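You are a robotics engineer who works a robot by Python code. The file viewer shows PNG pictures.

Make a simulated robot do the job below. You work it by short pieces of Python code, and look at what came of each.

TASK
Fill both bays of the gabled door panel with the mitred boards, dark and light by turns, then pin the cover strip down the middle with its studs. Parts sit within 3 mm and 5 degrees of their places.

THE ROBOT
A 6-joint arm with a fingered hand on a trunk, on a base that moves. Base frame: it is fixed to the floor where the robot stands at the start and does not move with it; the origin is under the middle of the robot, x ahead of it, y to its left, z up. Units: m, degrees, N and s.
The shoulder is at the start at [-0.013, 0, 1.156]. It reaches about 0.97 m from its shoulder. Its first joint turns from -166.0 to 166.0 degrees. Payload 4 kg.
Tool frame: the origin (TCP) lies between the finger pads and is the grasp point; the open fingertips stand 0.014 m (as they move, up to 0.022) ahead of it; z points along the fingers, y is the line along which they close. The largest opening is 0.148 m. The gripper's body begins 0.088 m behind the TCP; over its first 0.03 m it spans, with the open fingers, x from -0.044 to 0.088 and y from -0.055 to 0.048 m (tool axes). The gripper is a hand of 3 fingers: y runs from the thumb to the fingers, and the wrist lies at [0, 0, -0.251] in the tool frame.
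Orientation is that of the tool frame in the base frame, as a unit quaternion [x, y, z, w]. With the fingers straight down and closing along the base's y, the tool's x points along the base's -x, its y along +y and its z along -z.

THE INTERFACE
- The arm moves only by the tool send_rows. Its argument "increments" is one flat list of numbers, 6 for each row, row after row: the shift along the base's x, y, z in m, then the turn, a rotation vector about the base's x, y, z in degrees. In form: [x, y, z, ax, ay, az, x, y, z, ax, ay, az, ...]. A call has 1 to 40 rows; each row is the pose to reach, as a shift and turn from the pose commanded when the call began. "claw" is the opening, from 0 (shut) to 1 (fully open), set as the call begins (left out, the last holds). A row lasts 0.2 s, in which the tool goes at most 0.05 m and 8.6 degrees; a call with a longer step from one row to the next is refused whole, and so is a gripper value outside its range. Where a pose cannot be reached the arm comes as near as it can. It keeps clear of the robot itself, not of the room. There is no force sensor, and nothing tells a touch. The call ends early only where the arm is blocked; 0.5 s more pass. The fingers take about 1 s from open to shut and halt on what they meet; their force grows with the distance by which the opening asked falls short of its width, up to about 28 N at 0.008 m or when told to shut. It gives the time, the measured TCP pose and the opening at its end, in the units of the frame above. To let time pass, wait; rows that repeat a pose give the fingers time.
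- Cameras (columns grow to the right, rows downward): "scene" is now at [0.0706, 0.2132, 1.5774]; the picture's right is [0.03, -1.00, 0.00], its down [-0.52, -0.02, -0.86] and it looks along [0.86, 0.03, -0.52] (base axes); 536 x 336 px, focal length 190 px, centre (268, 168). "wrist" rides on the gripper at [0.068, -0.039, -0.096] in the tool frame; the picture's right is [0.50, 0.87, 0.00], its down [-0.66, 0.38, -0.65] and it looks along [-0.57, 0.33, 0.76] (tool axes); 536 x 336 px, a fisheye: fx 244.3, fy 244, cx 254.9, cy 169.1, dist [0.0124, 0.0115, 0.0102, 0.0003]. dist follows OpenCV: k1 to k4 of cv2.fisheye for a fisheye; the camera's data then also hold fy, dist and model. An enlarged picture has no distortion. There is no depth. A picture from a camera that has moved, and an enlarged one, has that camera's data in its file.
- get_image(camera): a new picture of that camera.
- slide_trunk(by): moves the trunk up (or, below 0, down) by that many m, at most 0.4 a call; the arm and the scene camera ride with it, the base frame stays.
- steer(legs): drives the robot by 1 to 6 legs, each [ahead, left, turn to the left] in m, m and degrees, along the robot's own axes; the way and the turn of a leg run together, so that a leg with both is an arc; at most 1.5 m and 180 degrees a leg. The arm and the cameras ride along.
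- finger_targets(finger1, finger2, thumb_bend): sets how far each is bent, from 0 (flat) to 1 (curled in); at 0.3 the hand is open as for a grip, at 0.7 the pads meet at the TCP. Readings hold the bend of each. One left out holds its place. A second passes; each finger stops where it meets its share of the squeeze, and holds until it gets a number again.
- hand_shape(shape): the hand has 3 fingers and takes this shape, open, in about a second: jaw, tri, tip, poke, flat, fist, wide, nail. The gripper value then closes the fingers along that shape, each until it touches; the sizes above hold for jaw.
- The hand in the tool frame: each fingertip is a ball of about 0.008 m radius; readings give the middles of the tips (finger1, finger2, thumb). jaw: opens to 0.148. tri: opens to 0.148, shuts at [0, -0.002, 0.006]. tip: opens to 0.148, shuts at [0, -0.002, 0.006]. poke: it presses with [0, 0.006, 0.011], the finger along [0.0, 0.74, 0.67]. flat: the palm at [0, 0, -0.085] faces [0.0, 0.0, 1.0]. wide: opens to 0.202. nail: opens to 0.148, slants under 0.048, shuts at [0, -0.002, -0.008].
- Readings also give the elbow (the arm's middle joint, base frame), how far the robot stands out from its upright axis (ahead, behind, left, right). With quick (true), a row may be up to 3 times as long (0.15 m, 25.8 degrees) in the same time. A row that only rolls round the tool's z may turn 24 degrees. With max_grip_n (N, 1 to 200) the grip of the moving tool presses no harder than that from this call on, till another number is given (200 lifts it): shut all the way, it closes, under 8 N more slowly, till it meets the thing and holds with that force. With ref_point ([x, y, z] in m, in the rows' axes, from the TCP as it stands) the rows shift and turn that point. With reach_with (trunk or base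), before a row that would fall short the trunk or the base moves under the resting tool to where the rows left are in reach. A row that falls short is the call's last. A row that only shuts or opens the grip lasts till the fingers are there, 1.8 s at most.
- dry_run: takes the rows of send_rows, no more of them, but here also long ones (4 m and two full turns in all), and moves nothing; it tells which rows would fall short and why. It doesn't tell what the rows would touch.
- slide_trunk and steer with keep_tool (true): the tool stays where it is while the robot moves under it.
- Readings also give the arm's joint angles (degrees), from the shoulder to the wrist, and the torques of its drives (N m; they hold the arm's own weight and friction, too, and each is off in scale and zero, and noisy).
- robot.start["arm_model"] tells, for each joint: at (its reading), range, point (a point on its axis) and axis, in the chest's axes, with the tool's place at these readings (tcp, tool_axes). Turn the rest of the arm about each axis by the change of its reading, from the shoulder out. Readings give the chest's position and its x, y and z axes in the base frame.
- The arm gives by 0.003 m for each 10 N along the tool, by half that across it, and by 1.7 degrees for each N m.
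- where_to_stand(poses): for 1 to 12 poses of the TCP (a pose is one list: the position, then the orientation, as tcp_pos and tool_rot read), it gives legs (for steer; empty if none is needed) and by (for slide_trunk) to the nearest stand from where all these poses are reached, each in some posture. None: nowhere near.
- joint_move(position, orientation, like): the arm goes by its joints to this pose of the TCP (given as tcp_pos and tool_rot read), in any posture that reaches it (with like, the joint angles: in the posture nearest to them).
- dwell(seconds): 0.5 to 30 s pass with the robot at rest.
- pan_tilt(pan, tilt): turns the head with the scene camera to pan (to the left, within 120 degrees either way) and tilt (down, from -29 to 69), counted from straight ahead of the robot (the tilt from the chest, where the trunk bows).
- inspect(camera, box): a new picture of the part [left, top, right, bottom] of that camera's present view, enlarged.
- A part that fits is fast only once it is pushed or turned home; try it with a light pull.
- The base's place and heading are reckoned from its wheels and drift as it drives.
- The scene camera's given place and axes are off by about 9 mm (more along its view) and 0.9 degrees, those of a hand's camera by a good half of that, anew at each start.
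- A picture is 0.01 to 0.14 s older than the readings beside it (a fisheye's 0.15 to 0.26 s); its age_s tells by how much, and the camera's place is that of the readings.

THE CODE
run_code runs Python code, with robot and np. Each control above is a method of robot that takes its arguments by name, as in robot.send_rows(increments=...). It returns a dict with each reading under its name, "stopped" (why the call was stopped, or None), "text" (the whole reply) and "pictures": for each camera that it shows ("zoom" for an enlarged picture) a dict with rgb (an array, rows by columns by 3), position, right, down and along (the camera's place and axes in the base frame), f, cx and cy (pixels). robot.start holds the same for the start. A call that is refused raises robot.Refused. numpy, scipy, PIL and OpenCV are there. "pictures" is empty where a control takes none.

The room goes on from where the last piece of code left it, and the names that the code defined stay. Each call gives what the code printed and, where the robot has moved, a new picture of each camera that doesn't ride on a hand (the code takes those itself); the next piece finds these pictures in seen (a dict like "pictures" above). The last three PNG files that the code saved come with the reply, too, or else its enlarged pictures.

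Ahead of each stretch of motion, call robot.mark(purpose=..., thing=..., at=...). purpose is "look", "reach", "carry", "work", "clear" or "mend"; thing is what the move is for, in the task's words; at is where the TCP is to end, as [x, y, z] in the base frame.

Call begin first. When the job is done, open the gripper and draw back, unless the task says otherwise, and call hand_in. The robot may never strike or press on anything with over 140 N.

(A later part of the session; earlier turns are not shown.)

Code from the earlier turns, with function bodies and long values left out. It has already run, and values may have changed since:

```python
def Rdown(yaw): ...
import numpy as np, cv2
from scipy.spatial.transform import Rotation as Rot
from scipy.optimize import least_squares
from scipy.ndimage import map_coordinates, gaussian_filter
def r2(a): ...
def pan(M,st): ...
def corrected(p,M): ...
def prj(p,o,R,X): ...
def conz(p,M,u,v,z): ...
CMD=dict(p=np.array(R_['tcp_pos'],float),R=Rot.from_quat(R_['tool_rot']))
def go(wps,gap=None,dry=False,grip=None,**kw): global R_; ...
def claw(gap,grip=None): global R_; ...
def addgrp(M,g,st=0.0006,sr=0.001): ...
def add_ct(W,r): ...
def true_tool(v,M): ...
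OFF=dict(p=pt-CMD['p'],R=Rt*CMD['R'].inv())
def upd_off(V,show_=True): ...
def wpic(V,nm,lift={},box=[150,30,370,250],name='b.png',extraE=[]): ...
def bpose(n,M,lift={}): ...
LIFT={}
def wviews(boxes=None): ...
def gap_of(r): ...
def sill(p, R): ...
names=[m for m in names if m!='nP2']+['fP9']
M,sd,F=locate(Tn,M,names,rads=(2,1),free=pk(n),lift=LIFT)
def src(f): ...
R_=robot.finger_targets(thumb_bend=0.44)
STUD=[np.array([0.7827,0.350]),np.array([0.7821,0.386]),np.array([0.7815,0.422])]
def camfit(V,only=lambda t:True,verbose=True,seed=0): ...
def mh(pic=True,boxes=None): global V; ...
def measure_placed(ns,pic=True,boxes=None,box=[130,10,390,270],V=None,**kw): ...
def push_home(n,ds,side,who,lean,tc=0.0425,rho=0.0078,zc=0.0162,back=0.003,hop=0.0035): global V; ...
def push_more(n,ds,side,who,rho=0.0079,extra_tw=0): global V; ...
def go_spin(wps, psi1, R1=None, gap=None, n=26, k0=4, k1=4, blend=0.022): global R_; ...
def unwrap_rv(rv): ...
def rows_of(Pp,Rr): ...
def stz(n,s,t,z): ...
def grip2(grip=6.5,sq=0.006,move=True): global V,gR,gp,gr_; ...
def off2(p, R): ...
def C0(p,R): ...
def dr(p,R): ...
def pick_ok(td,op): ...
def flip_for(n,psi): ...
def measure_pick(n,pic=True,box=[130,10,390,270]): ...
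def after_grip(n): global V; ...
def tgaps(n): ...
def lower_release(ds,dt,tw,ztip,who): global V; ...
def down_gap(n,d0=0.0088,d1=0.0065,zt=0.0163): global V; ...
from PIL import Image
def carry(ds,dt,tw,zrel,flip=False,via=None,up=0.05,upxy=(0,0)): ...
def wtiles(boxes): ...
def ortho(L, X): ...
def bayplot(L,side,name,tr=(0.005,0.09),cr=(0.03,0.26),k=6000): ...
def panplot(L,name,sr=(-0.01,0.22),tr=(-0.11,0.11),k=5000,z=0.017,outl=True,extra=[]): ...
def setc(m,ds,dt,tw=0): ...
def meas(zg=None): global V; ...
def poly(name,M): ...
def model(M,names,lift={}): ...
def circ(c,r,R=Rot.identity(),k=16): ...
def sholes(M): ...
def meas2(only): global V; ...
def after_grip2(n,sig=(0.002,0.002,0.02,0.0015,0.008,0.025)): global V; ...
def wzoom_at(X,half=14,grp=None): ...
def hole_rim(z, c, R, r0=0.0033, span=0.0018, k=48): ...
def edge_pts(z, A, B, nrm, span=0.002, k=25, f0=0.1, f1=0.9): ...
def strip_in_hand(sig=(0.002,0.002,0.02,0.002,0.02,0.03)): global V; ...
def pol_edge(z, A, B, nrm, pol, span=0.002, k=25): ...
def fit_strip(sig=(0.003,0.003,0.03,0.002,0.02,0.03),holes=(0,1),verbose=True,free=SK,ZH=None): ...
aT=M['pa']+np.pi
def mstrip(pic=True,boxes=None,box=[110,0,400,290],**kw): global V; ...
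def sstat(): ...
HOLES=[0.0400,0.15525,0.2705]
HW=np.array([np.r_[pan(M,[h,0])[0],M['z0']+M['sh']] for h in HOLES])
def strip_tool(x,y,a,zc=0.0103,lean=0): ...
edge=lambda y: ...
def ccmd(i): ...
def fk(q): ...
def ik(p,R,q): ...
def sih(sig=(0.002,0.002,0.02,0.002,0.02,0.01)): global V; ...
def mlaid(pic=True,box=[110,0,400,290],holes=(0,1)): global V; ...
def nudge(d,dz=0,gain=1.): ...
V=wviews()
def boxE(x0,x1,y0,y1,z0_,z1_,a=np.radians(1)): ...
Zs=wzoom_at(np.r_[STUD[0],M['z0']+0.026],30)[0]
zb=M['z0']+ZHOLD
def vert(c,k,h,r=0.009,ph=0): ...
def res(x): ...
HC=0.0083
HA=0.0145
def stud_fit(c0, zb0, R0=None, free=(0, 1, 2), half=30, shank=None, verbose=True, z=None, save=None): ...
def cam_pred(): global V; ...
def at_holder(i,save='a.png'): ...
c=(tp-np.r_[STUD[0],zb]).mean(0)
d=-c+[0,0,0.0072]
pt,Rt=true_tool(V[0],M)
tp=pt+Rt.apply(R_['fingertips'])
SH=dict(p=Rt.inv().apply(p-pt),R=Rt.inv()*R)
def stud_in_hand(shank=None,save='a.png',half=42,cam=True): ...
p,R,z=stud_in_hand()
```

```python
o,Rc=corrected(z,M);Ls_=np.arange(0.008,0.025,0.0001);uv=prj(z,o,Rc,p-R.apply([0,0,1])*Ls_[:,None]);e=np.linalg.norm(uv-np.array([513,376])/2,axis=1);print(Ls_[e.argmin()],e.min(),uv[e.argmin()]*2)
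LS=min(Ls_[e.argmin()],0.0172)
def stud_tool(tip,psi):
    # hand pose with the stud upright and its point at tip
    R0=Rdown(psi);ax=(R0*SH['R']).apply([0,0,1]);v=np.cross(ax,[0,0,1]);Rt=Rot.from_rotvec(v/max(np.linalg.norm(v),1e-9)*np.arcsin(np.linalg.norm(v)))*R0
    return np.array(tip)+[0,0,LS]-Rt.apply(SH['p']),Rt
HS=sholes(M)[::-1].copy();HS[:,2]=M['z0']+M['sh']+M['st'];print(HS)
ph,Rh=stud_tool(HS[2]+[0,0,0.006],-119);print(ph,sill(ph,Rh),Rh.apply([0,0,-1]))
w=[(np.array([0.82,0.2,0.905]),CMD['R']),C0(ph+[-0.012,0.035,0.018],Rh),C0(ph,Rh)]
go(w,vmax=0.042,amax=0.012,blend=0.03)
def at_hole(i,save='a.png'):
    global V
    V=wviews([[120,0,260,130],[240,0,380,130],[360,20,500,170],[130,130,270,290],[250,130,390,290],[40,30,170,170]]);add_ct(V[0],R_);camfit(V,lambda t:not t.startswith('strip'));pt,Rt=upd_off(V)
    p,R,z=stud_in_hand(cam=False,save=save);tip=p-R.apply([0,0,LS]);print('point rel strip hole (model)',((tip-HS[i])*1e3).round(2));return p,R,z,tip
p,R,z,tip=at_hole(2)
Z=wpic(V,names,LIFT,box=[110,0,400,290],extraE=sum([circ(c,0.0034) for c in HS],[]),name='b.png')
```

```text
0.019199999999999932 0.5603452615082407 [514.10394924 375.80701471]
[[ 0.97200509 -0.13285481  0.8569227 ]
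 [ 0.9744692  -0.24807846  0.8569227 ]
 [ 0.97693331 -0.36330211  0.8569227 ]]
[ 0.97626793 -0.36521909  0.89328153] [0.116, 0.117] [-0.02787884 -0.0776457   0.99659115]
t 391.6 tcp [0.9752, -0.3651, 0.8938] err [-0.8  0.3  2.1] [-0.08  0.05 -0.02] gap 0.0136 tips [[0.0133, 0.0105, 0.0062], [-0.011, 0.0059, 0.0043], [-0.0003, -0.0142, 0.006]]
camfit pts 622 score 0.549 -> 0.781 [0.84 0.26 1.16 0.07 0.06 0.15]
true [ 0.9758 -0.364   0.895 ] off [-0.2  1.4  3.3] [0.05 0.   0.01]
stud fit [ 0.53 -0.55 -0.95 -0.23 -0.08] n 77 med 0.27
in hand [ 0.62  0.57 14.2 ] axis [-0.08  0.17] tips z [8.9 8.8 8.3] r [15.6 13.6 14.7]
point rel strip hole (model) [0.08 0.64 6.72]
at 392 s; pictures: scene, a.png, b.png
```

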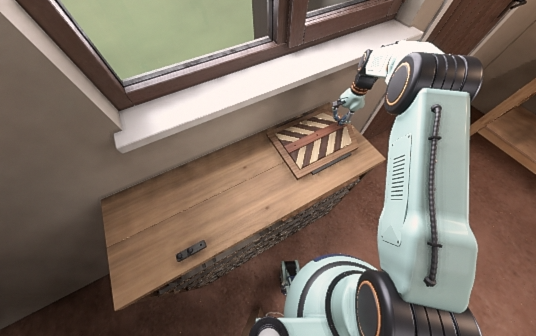

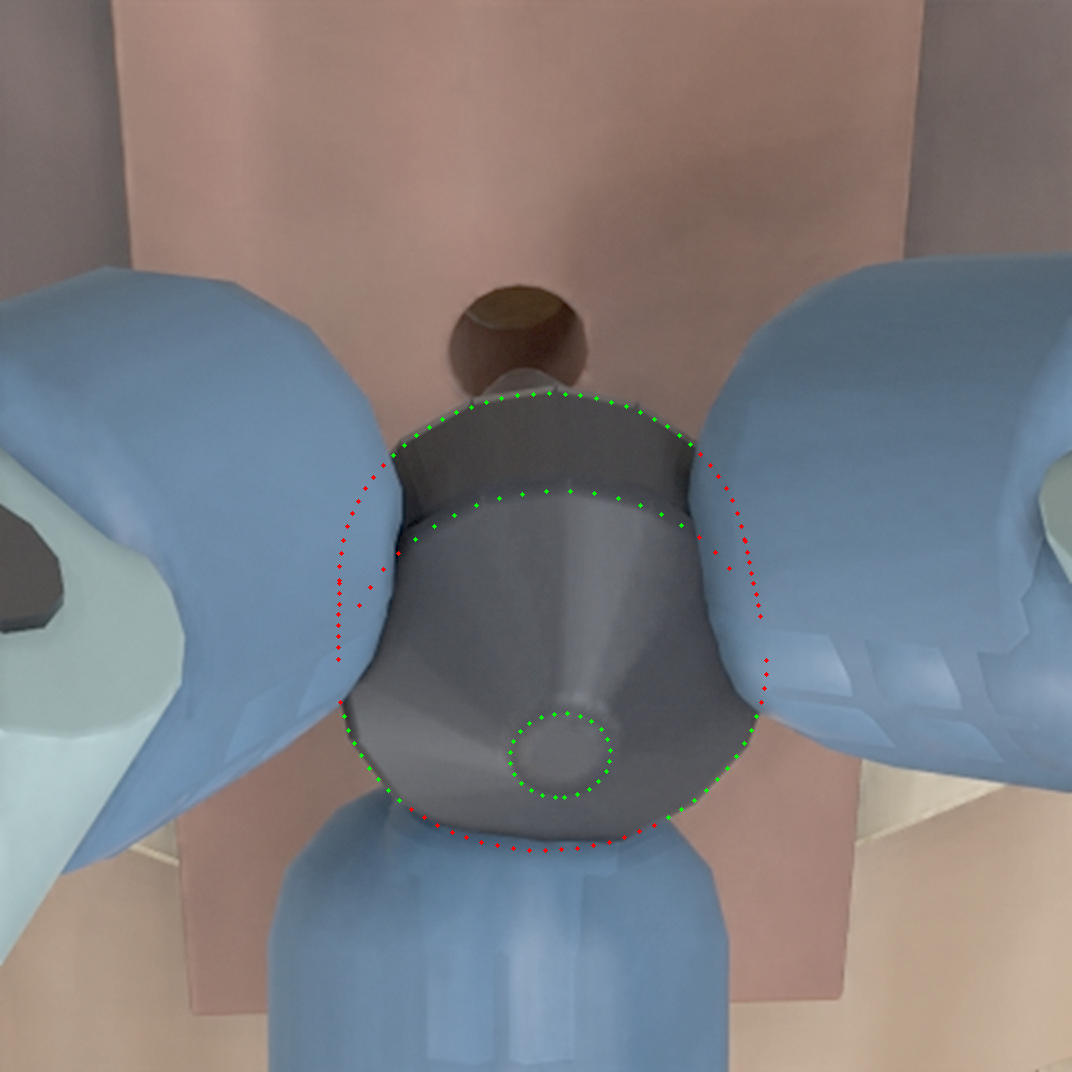

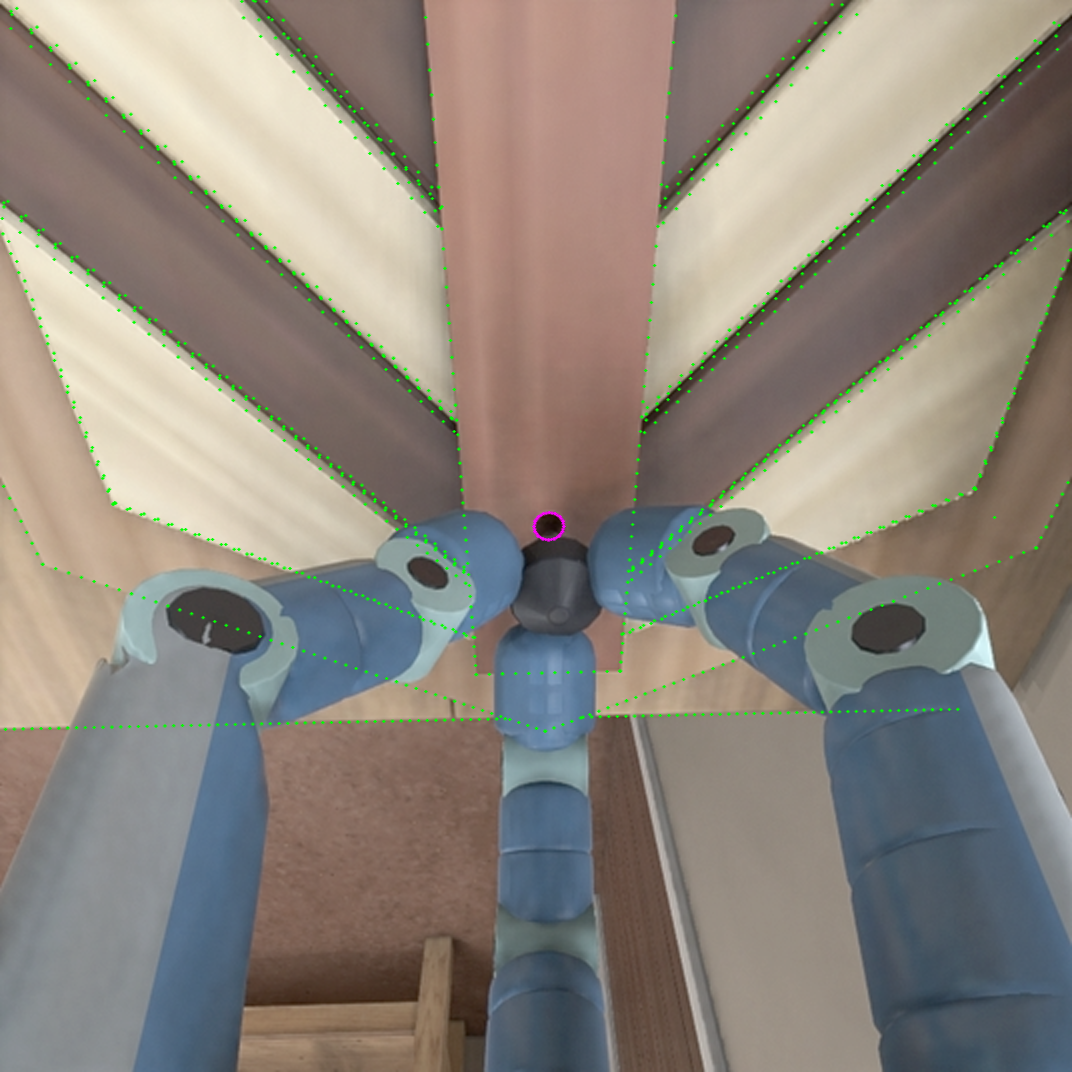

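```python
robot.mark(purpose="work",thing="first stud, into the gable hole",at=list(map(float,ph-[0,0,0.022])))
d=np.r_[HW[2][:2]*0.7+HS[2][:2]*0.3,HS[2][2]-0.007]-tip;print(d)
go([(CMD['p']+d*[1,1,0.25],CMD['R']),(CMD['p']+d,CMD['R'])],vmax=0.005,amax=0.003,blend=0.002);print(R_['joint torques'])
p,R,z,tip=at_hole(2);print('rel stile hole',((tip-HW[2])*1e3).round(2))
```

```text
[ 6.48505683e-05 -1.18923599e-03 -1.37221690e-02]
t 392.8 tcp [0.9757, -0.3661, 0.8776] err [-0.4  0.5 -0.4] [-0.18 -0.01 -0.02] gap 0.0136 tips [[0.0136, 0.0102, 0.007], [-0.0091, 0.007, 0.0036], [-0.0003, -0.0142, 0.006]]
[0.25, -24.39, -1.3, -6.34, -0.1, 0.11, 0.08]
camfit pts 554 score 0.488 -> 0.806 [ 0.72 -0.83  1.1   0.07  0.08  0.11]
true [ 0.9779 -0.3663  0.8806] off [1.8 0.3 2.6] [-0.12 -0.04 -0.04]
stud fit [ 0.48  0.14 -0.4   0.97  0.17] n 83 med 0.36
in hand [ 0.94  0.92 14.62] axis [ 0.06 -0.62] tips z [ 8.4 10.2  8.6] r [15.3 12.4 15.2]
point rel strip hole (model) [ 2.62 -1.32 -8.03]
rel stile hole [ 2.41 -0.54  1.41]
at 393 s; pictures: scene, a.png
```

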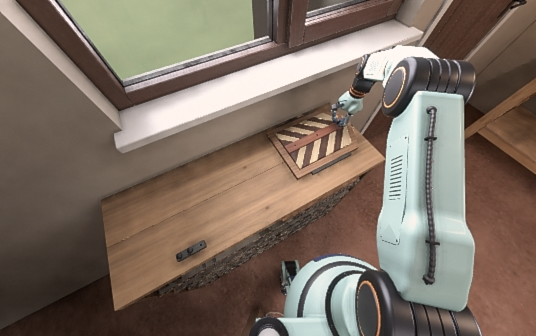

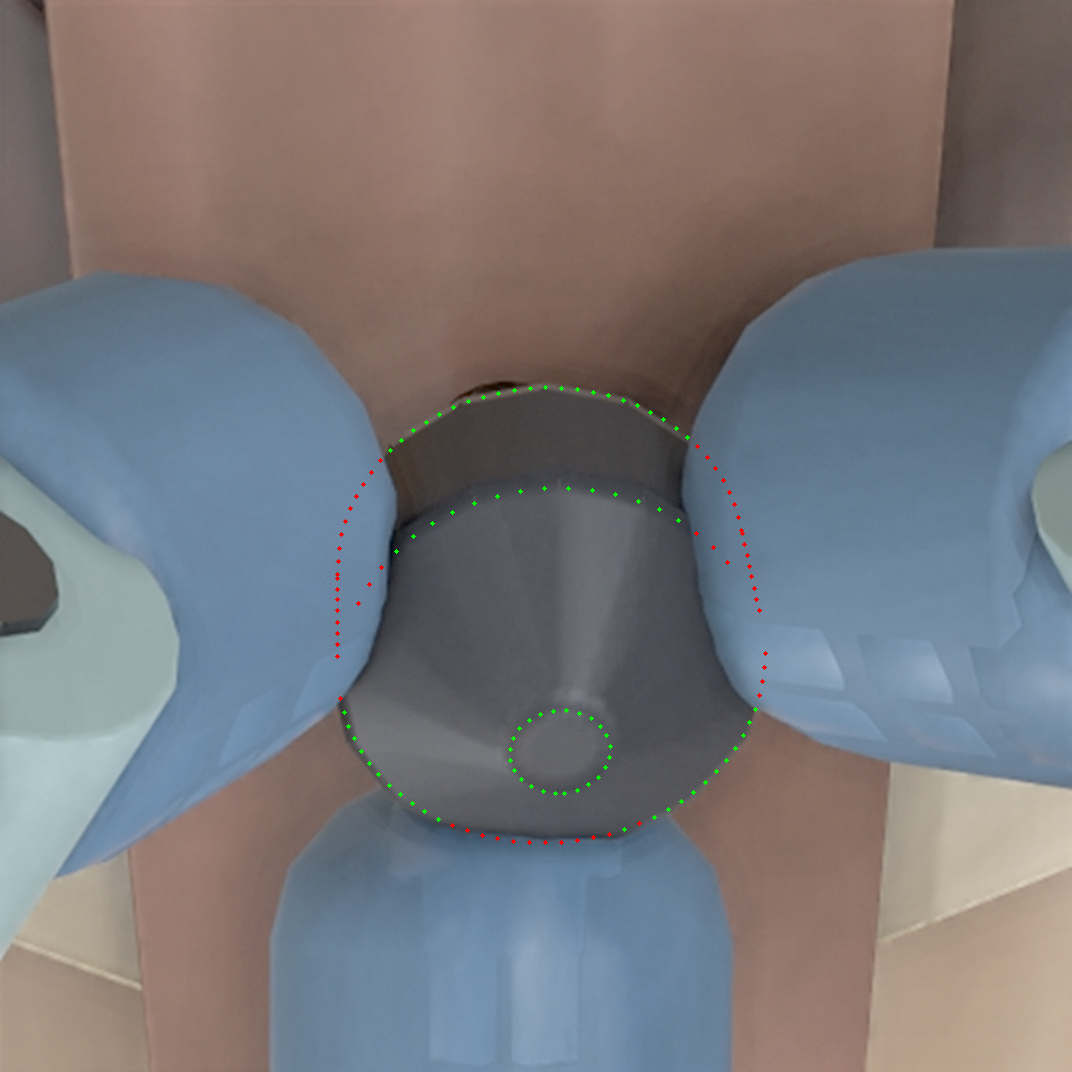

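```python
d=np.r_[HW[2][:2],HW[2][2]+0.0002]-tip;d[:2]*=0.85;print(d)
go([(CMD['p']+d,CMD['R'])],vmax=0.002,amax=0.002);print(R_['joint torques'])
p,R,z,tip=at_hole(2);print('rel stile hole',((tip-HW[2])*1e3).round(2))
```

```text
[-0.00204969  0.0004548  -0.0012141 ]
t 393.7 tcp [0.9749, -0.3654, 0.8778] err [0.9 0.7 1.1] [-0.18 -0.01 -0.02] gap 0.0136 tips [[0.0136, 0.0102, 0.007], [-0.0091, 0.007, 0.0036], [-0.0003, -0.0142, 0.006]]
[0.79, -24.4, -1.11, -6.16, -0.07, 0.16, 0.09]
camfit pts 551 score 0.352 -> 0.815 [ 1.77  0.21  0.93  0.06 -0.02  0.06]
true [ 0.9768 -0.3658  0.8785] off [2.8 0.3 1.7] [-0.24 -0.08 -0.02]
stud fit [ 0.12 -0.31 -0.23 -0.6  -0.46] n 80 med 0.37
in hand [ 0.71  1.17 14.83] axis [-0.45  0.1 ] tips z [ 8.6 10.3  9. ] r [15.3 12.2 15.3]
point rel strip hole (model) [  1.85  -1.34 -10.39]
rel stile hole [ 1.65 -0.56 -0.94]
at 394 s; pictures: scene, a.png
```

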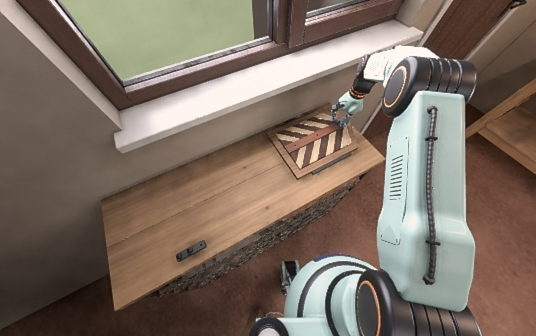

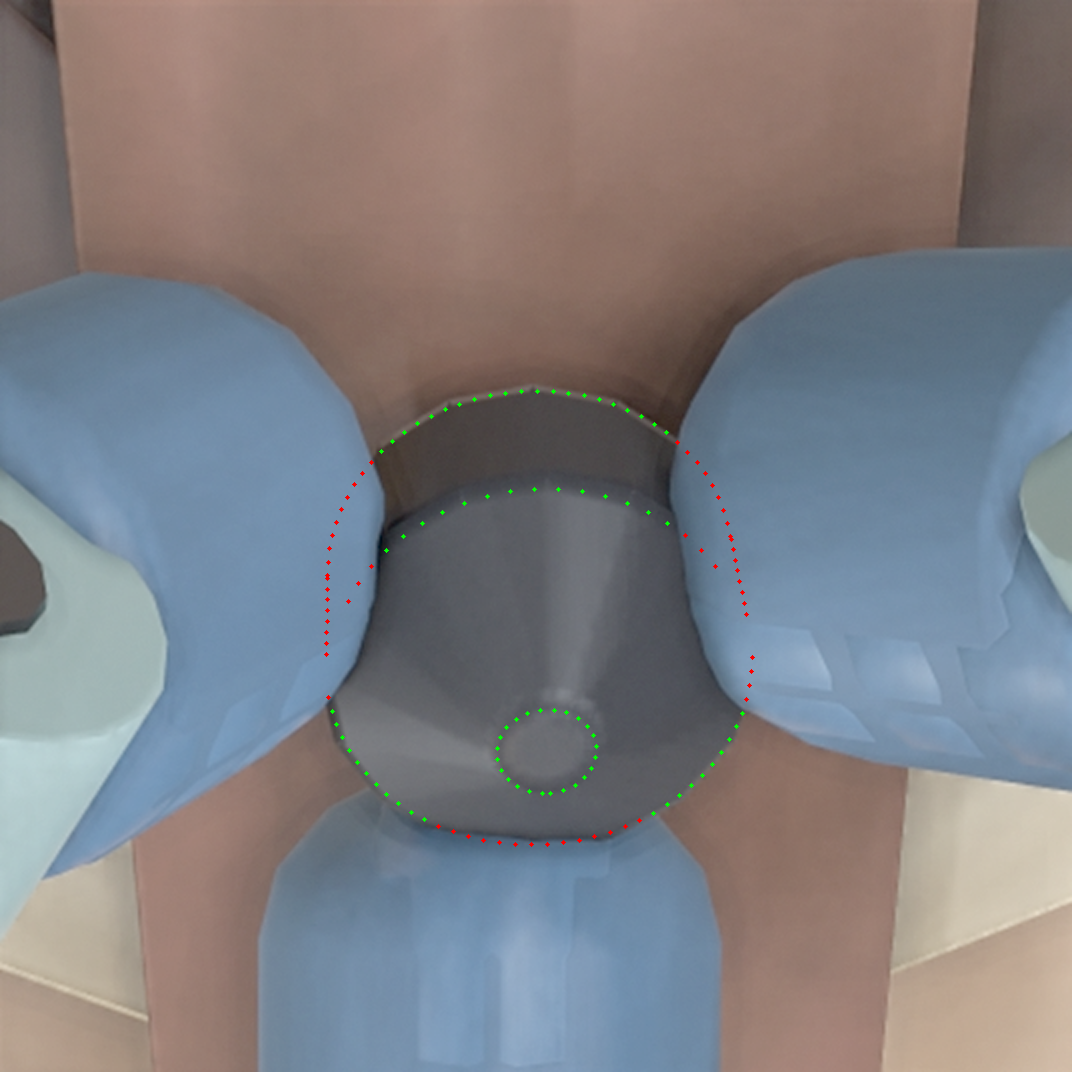

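```python
d=np.array([-0.0015,0.0004,-0.0052])
go([(CMD['p']+d*[1,1,0.2],CMD['R']),(CMD['p']+d,CMD['R'])],vmax=0.002,amax=0.002,blend=0.0005);print(R_['joint torques'])
p,R,z,tip=at_hole(2);print('rel stile hole',((tip-HW[2])*1e3).round(2),'underside over strip',(p[2]-HS[2][2])*1e3)
```

```text
t 394.8 tcp [0.9739, -0.3651, 0.8725] err [1.4 0.6 1. ] [-0.16 -0.26 -0.13] gap 0.0136 tips [[0.0136, 0.0102, 0.007], [-0.0091, 0.007, 0.0036], [-0.0004, -0.0132, 0.0066]]
[0.77, -22.9, -1.0, -5.46, -0.26, 0.32, 0.12]
camfit pts 544 score 0.471 -> 0.822 [-0.14 -0.99  0.63  0.09  0.03  0.08]
true [ 0.9752 -0.3659  0.8733] off [ 2.7 -0.2  1.8] [-0.13 -0.16  0.03]
stud fit [ 0.27  0.1   0.25 -0.14 -0.57] n 81 med 0.2
in hand [ 0.95  1.36 14.6 ] axis [-1.11  0.14] tips z [ 8.3 10.1  8.3] r [15.1 12.3 14.5]
point rel strip hole (model) [  0.73  -1.33 -15.26]
rel stile hole [ 0.52 -0.55 -5.81] underside over strip 1.940347239175244
at 395 s; pictures: scene, a.png
```

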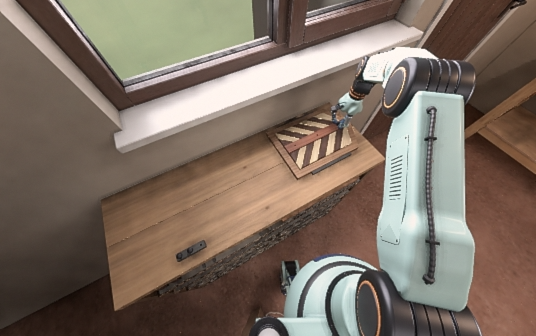

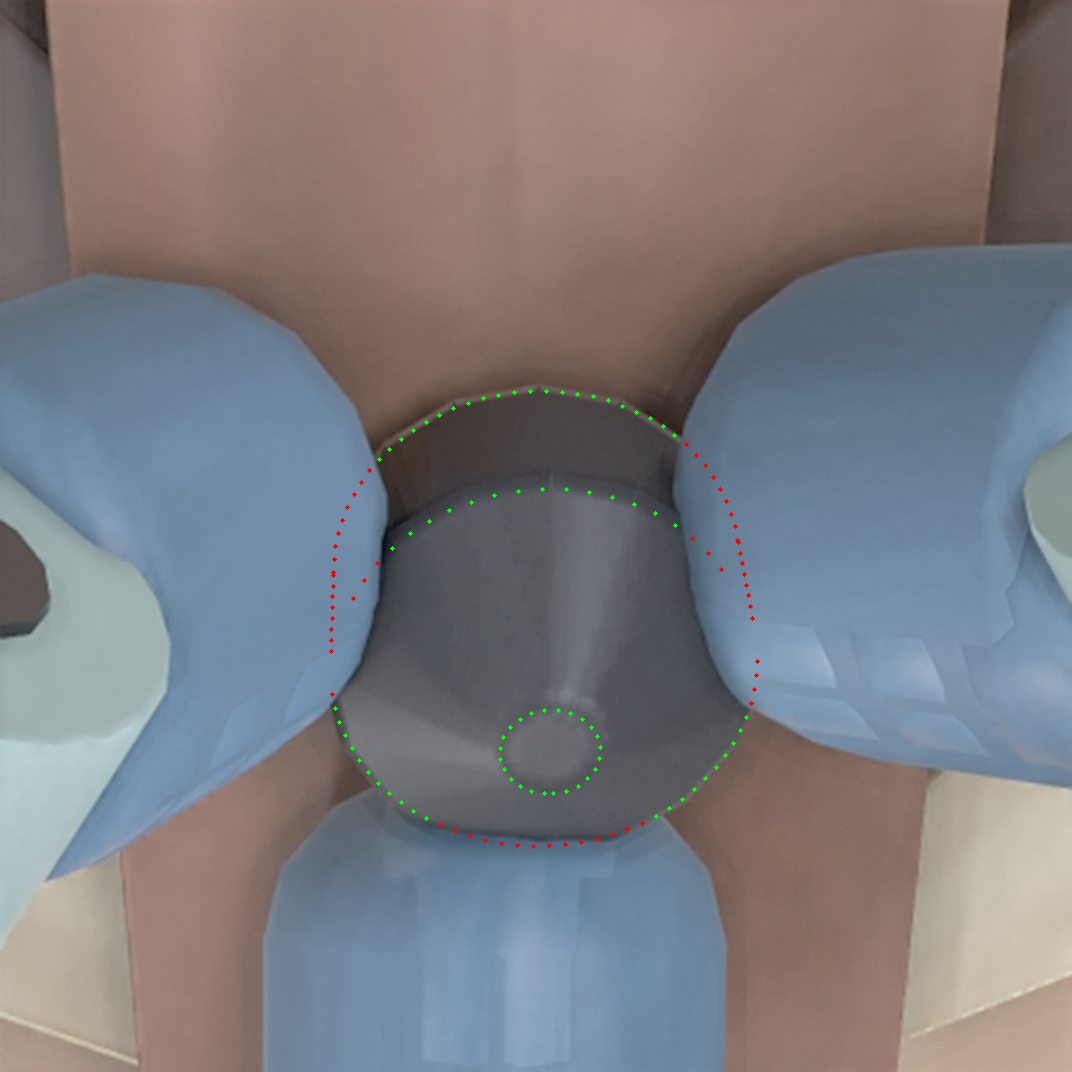

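```python
robot.mark(purpose="clear",thing="first stud",at=list(map(float,CMD['p']+[0,0,0.035])))
claw(gap_of(0.0235))
def stud_state(i,save='a.png',boxes=None,free=(0,1,2,3,4)):
    global V
    V=wviews(boxes or [[120,0,260,130],[240,0,380,130],[360,20,500,170],[130,130,270,290],[250,130,390,290],[40,30,170,170]]);add_ct(V[0],R_);g=V[0]['grp'];addgrp(M,g,0.0015,0.0015);pt,Rt=true_tool(V[0],M);d=CMD['p']+OFF['p']-pt
    for k in range(3):M[g+'.t%d'%k]+=d[k]
    camfit(V,lambda t:not t.startswith('strip'));pt,Rt=upd_off(V)
    p,R,z=stud_fit(HW[i][:2],HS[i][2]+0.001,free=free,half=34,save=save);o,_=corrected(z,M);v=p-o;h=(v[:2]@(HW[i][:2]-p[:2]))/(v[:2]@v[:2]);q=p+v*h
    print('stud',i,'rel hole',((p-np.r_[HW[i][:2],HS[i][2]])*1e3).round(2),'height if on the hole axis',round((q[2]-HS[i][2])*1e3,2));return p,R,z
p,R,z=stud_state(2)
def strip_side():
    # lateral place and yaw of the laid strip from its two long top edges
    pb,Rb=bpose('strip',M);hl,hw,st=M['sl']/2,M['sw']/2,M['st'];P_=[]
    for z in V:
        o,_=corrected(z,M)
        for sg in(1,-1):
            uv=pol_edge(z,pb+Rb.apply([-hl+0.004,sg*hw,st]),pb+Rb.apply([hl-0.004,sg*hw,st]),Rb.apply([0,-sg,0]),0,span=0.0035,k=120)
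            if abs(Rb.inv().apply(o-pb)[1])<hw or Rb.inv().apply(o-pb)[1]*sg<0:
                for u,v in uv:
                    X=conz(z,M,u,v,pb[2]+st)
                    if np.linalg.norm(X-o)<0.22: q=(X[:2]-[M['px'],M['py']])@r2(M['pa']);P_.append((q[0],q[1],np.sign(q[1])))
    P_=np.array(P_);s=least_squares(lambda x:(P_[:,1]-x[0]-x[1]*(P_[:,0]-HOLES[1])-P_[:,2]*hw)/0.00015,[0,0],loss='cauchy',x_scale=[1e-3,1e-2])
    t=s.x[0]+s.x[1]*(np.array(HOLES)-HOLES[1]);print('strip t at holes',(t*1e3).round(2),'n',len(P_),'med',np.median(abs(s.fun)).round(2));return t
t=strip_side()
```

```text
t 396.1 tcp [0.9736, -0.3648, 0.8727] err [1.1 0.9 1.2] [-0.12 -0.11 -0.02] gap 0.033 tips [[0.0212, 0.0116, 0.0063], [-0.0184, 0.011, 0.0048], [0.0002, -0.0246, 0.0063]]
camfit pts 534 score 0.63 -> 0.817 [-0.06 -0.78  0.63  0.04  0.08  0.  ]
true [ 0.9748 -0.3654  0.8736] off [2.2 0.3 2. ] [-0.25 -0.07 -0.05]
stud fit [-0.03 -0.26  0.23  0.2  -0.39] n 140 med 0.33
stud 2 rel hole [-0.03 -0.26  1.23] height if on the hole axis 1.66
strip t at holes [-1.47 -0.9  -0.33] n 69 med 0.29
at 396 s; pictures: scene, a.png
```

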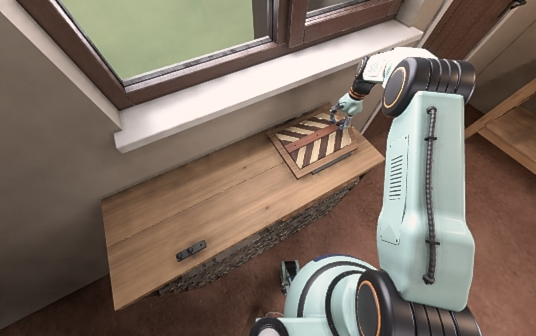

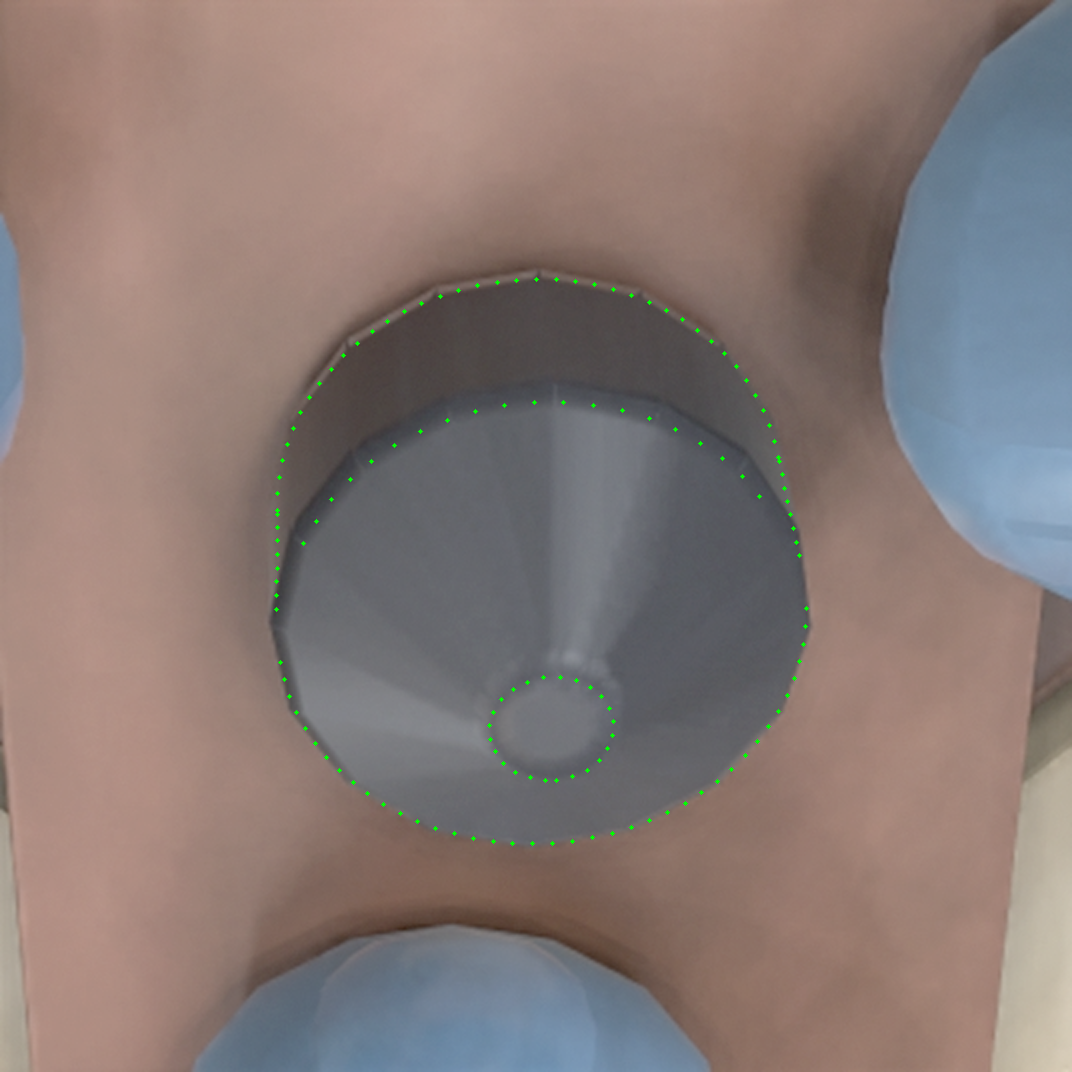

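```python
def set_strip(t,ds=0):
    c=pan(M,[HOLES[1]+ds,t[1]])[0];M['strip.x'],M['strip.y']=c;M['strip.a']=aT+(t[2]-t[0])/0.2305;M['strip.z']=M['sh'];M['strip.gx']=M['strip.gy']=0.
    HS[:]=sholes(M)[::-1];sstat()
set_strip(t,-0.0002)
def reach_stud(i,psi,label,zc=0.0072,via=()):
    R1=Rdown(psi);s1=np.r_[STUD[i],zb+zc+0.0058];o=np.array([0.0025,0.0018,0.0015])+Rot.from_euler('z',psi+45,degrees=True).apply([-0.0003,0.0011,0])-Rot.from_euler('z',-119+45,degrees=True).apply([-0.0003,0.0011,0])
    robot.mark(purpose="reach",thing=label,at=list(map(float,s1)))
    go([(CMD['p']+[0,0,0.03],CMD['R'])]+list(via)+[(s1-o+[0.003,-0.004,0.05],R1),(s1-o,R1)],gap=gap_of(0.0235),vmax=0.042,amax=0.014,blend=0.02);print(R_['joint torques'])
    OFF['p']=o;OFF['R']=Rot.identity();return at_holder(i)
tp=reach_stud(2,-59,"second stud")
```

```text
holes off (s,t) mm: foot [-0.2  -1.47] mid [-0.2 -0.9] gable [-0.2  -0.33] | underside over stile [0. 0. 0.] roll 0.0
t 401.3 tcp [0.7808, 0.4199, 0.8482] err [ 0.8  0.2 -1.1] [ 0.04 -0.16 -0.18] gap 0.0322 tips [[0.0212, 0.0116, 0.0063], [-0.0211, 0.0118, 0.0059], [0.0002, -0.0246, 0.0063]]
[-1.66, -19.17, -1.17, -4.3, 0.02, 0.07, 0.06]
stud fit [-0.3   2.39  0.49  0.    0.  ] n 140 med 0.42
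true [0.7818 0.4196 0.8503] off [ 1.8 -0.   1. ] [-0.06 -0.2  -0.07]
tips rel stud [[-0.6, 21.7, 6.2], [21.3, -14.4, 6.7], [-20.9, -14.9, 6.1]] centre [-0.1 -2.5  6.3]
at 401 s; pictures: scene, a.png
```

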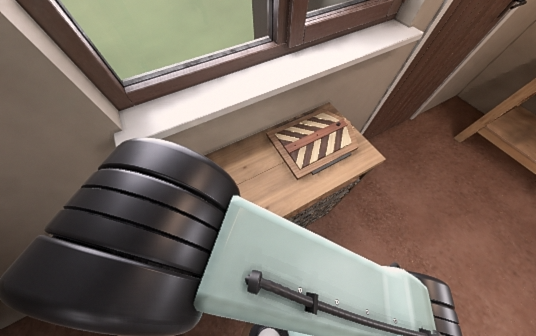

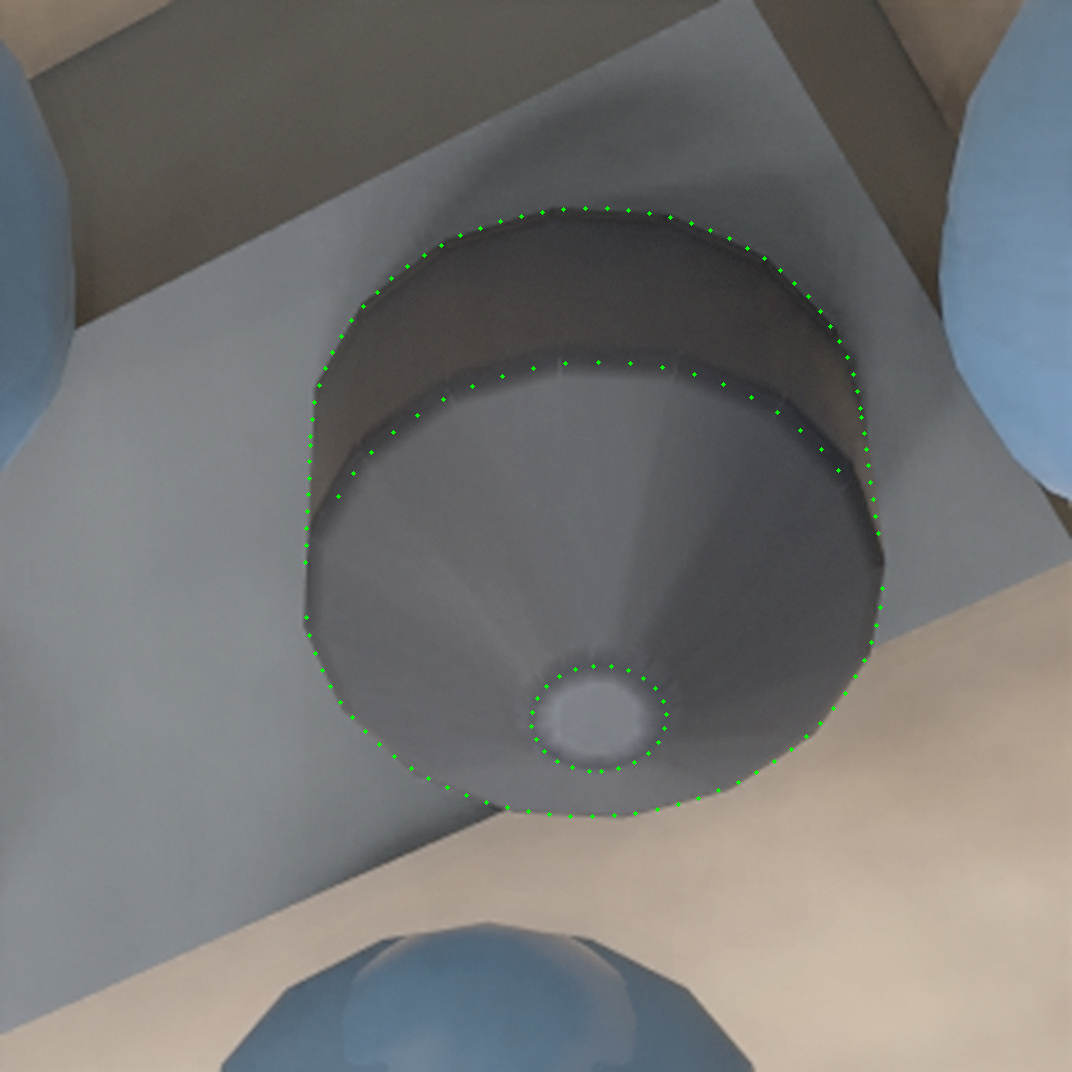

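```python
def grip_stud(i,tp,zc=0.0068,grip=6):
    d=-tp.mean(0)+[0,0,zc];go([(CMD['p']+d,CMD['R'])],gap=gap_of(0.011),grip=grip,vmax=0.003,amax=0.004)
    claw(gap_of(0.011),grip=grip);print(R_['joint torques'])
    g=cam_pred();p,R,z=stud_fit(STUD[i],zb,free=(0,1,2,3,4),half=36,save='a.png');pt,Rt=true_tool(V[0],M);q=R.inv().apply(pt+Rt.apply(R_['fingertips'])-p)*1e3
    print('tips z',q[:,2].round(1),'r',np.hypot(*q[:,:2].T).round(1));SH.update(p=Rt.inv().apply(p-pt),R=Rt.inv()*R);return q
q=grip_stud(2,tp)
```

```text
t 402.3 tcp [0.7805, 0.4214, 0.8513] err [ 0.4 -0.8  1.5] [ 0.04 -0.16 -0.18] gap 0.0248 tips [[0.0127, 0.0066, 0.0036], [-0.0151, 0.0087, 0.0047], [-0.0002, -0.0173, 0.0037]]
t 402.9 tcp [0.7805, 0.4219, 0.8498] err [ 0.4 -0.3  0. ] [ 0.04 -0.16 -0.18] gap 0.0257 tips [[0.0136, 0.008, 0.0037], [-0.0145, 0.0087, 0.0043], [0.0003, -0.0179, 0.0039]]
[-2.58, -19.05, -1.53, -4.27, 0.02, 0.22, 0.06]
stud fit [ 0.3  -3.74  0.99 -9.61  1.79] n 95 med 0.55
tips z [11.4  7.4  6.6] r [18.  15.7 16.9]
at 403 s; pictures: scene, a.png
```

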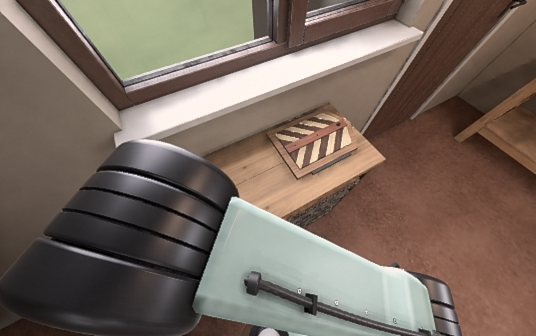

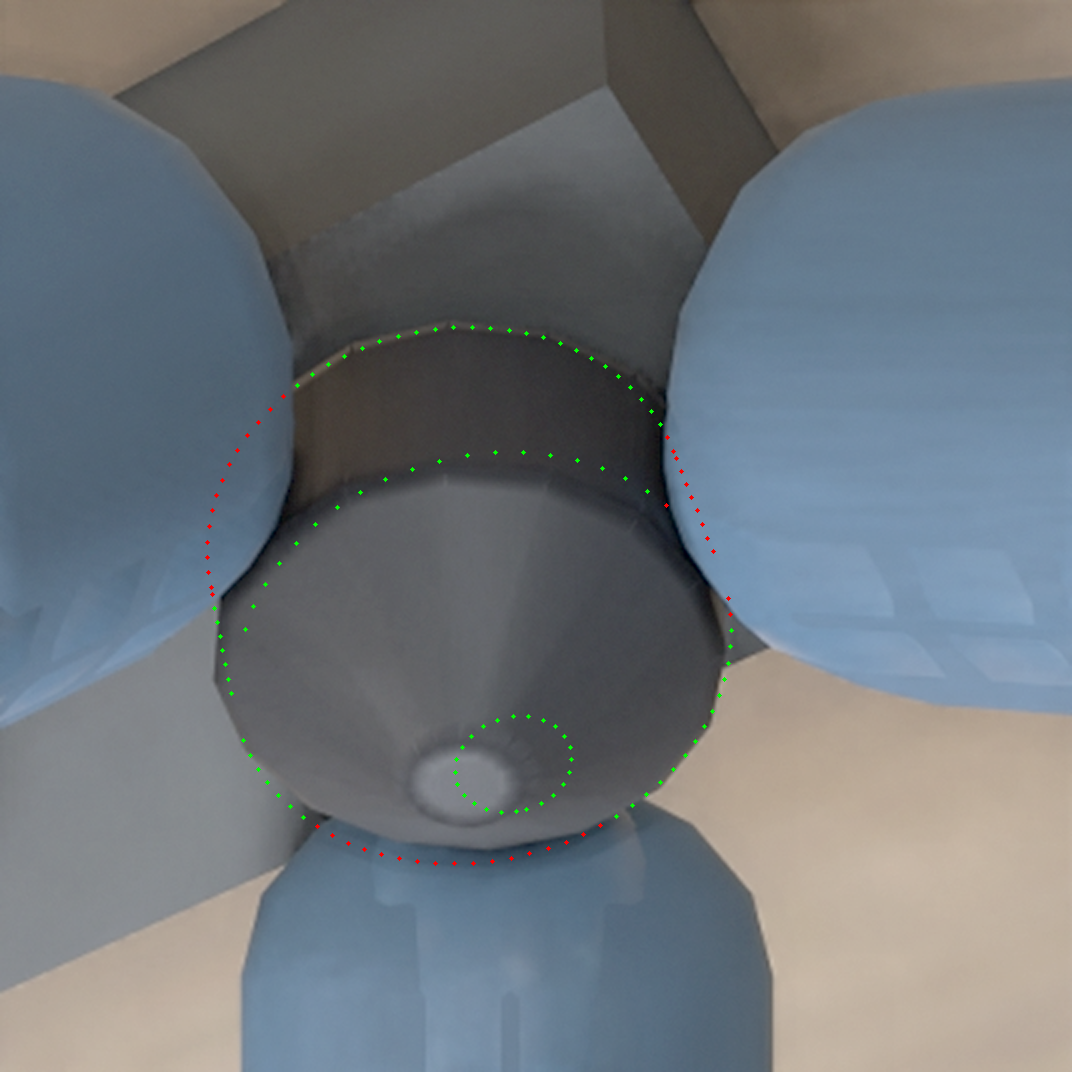

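```python
z=wzoom_at(np.r_[STUD[2],zb+0.004],36)[0]
A_=conz(z,M,463/2,783/2,zb+HA);print(A_[:2]-STUD[2])
p,R,z=stud_fit(A_[:2],zb,free=(0,1,2,3,4),z=z,save='a.png');pt,Rt=true_tool(V[0],M);q=R.inv().apply(pt+Rt.apply(R_['fingertips'])-p)*1e3
print((p-np.r_[STUD[2],zb])*1e3,'tips',q.round(1).tolist(),'r',np.hypot(*q[:,:2].T).round(1))
Z=wpic(V,names,LIFT,box=[170,60,340,230],extraE=boxE(0.7701,0.7941,0.338,0.434,M['z0'],zb),name='b.png')
```

```text
[ 0.00107409 -0.00349308]
stud fit [-0.68  0.72  0.5   2.75  2.87] n 95 med 0.39
[ 0.39278067 -2.77041023  0.49913508] tips [[-0.5, 19.1, 7.8], [14.5, -4.7, 9.2], [-15.9, -5.6, 8.0]] r [19.1 15.2 16.9]
at 403 s; pictures: a.png, b.png
```

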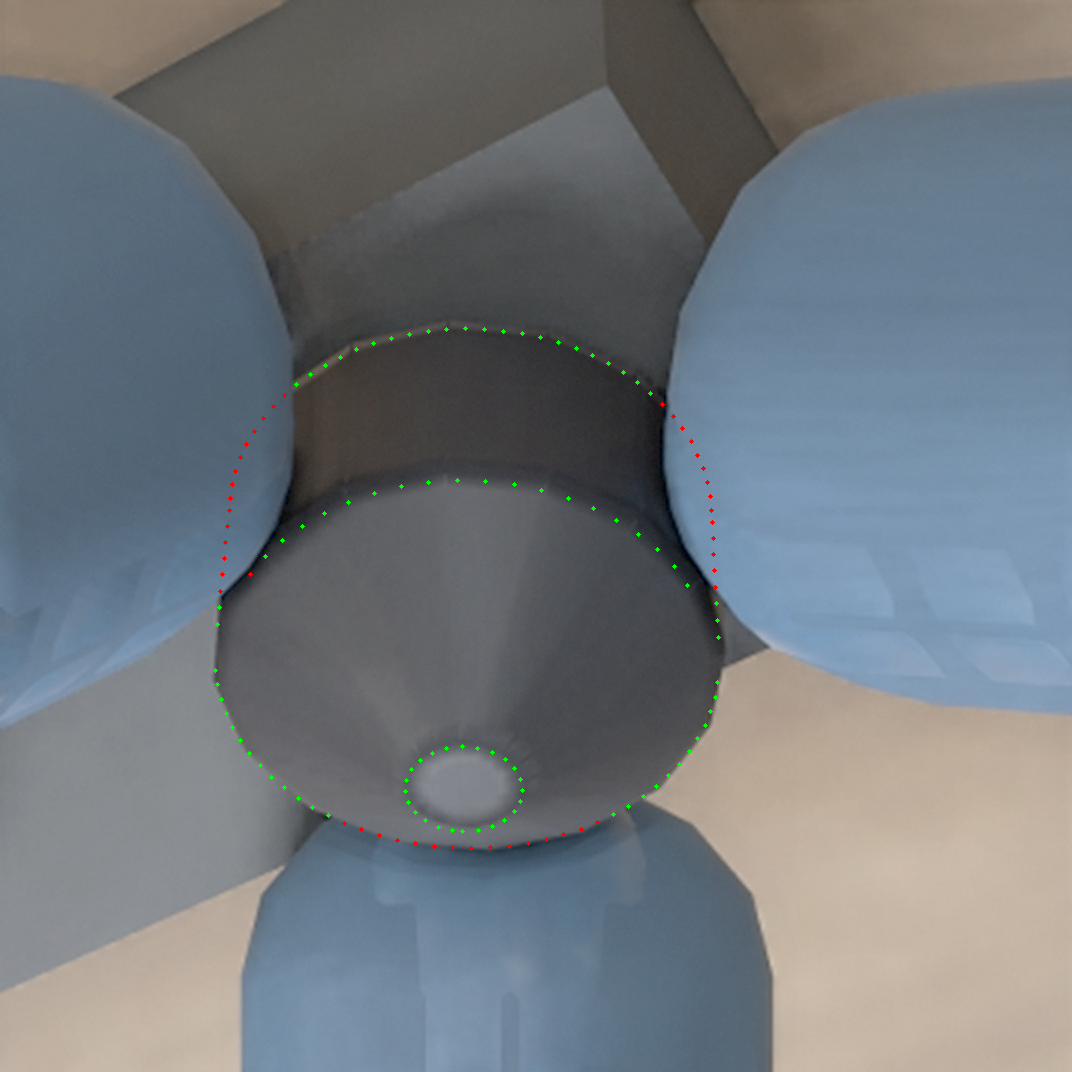

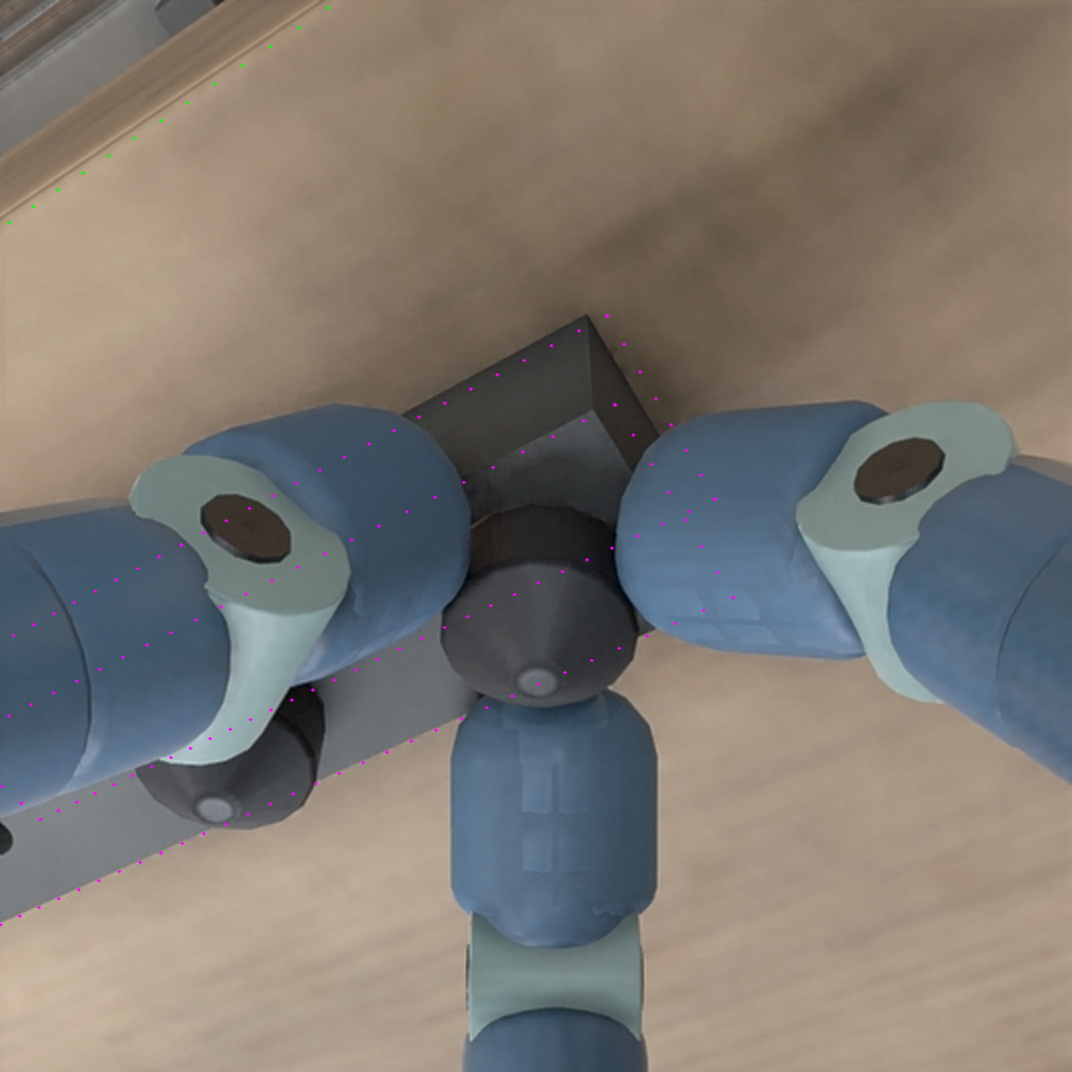

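```python
SH.update(p=Rt.inv().apply(p-pt),R=Rt.inv()*R);print(SH['p']*1e3)
robot.mark(purpose="carry",thing="second stud",at=list(map(float,HW[0]+[0,0,0.03])))
go([(CMD['p']+[0,-0.0015,0.010],CMD['R'])],vmax=0.004,amax=0.003);print(R_['joint torques'])
cam_pred();pt,Rt=true_tool(V[0],M);p0=pt+Rt.apply(SH['p']);z=wzoom_at(p0-[0,0,0.002],42)[0]
Image.fromarray((255*(z['rgb']/255.)**0.6).astype(np.uint8)).resize((1072,1072),Image.BICUBIC).save('c.png')
p,R,z=stud_in_hand(cam=False)
Z=wpic(V,names,LIFT,box=[170,60,340,230],extraE=boxE(0.7701,0.7941,0.338,0.434,M['z0'],zb),name='b.png')
```

```text
[-2.46787405 -1.50638325 12.4700533 ]
t 404.2 tcp [0.7795, 0.4208, 0.8604] err [-0.6  0.1  0.6] [ 0.04 -0.16 -0.18] gap 0.0093 tips [[0.012, 0.0073, 0.0057], [-0.0105, 0.0065, 0.0058], [-0.0004, -0.0118, 0.0061]]
[-1.98, -18.66, -1.37, -4.92, -0.13, 0.2, 0.07]
stud fit [-2.01  1.83 -0.08 -1.33 10.97] n 56 med 0.5
in hand [ 0.14 -2.29 12.54] axis [13.66 -1.57] tips z [6.8 9.8 4.5] r [15.3 11.8 10.6]
at 404 s; pictures: scene, c.png, a.png, b.png
```

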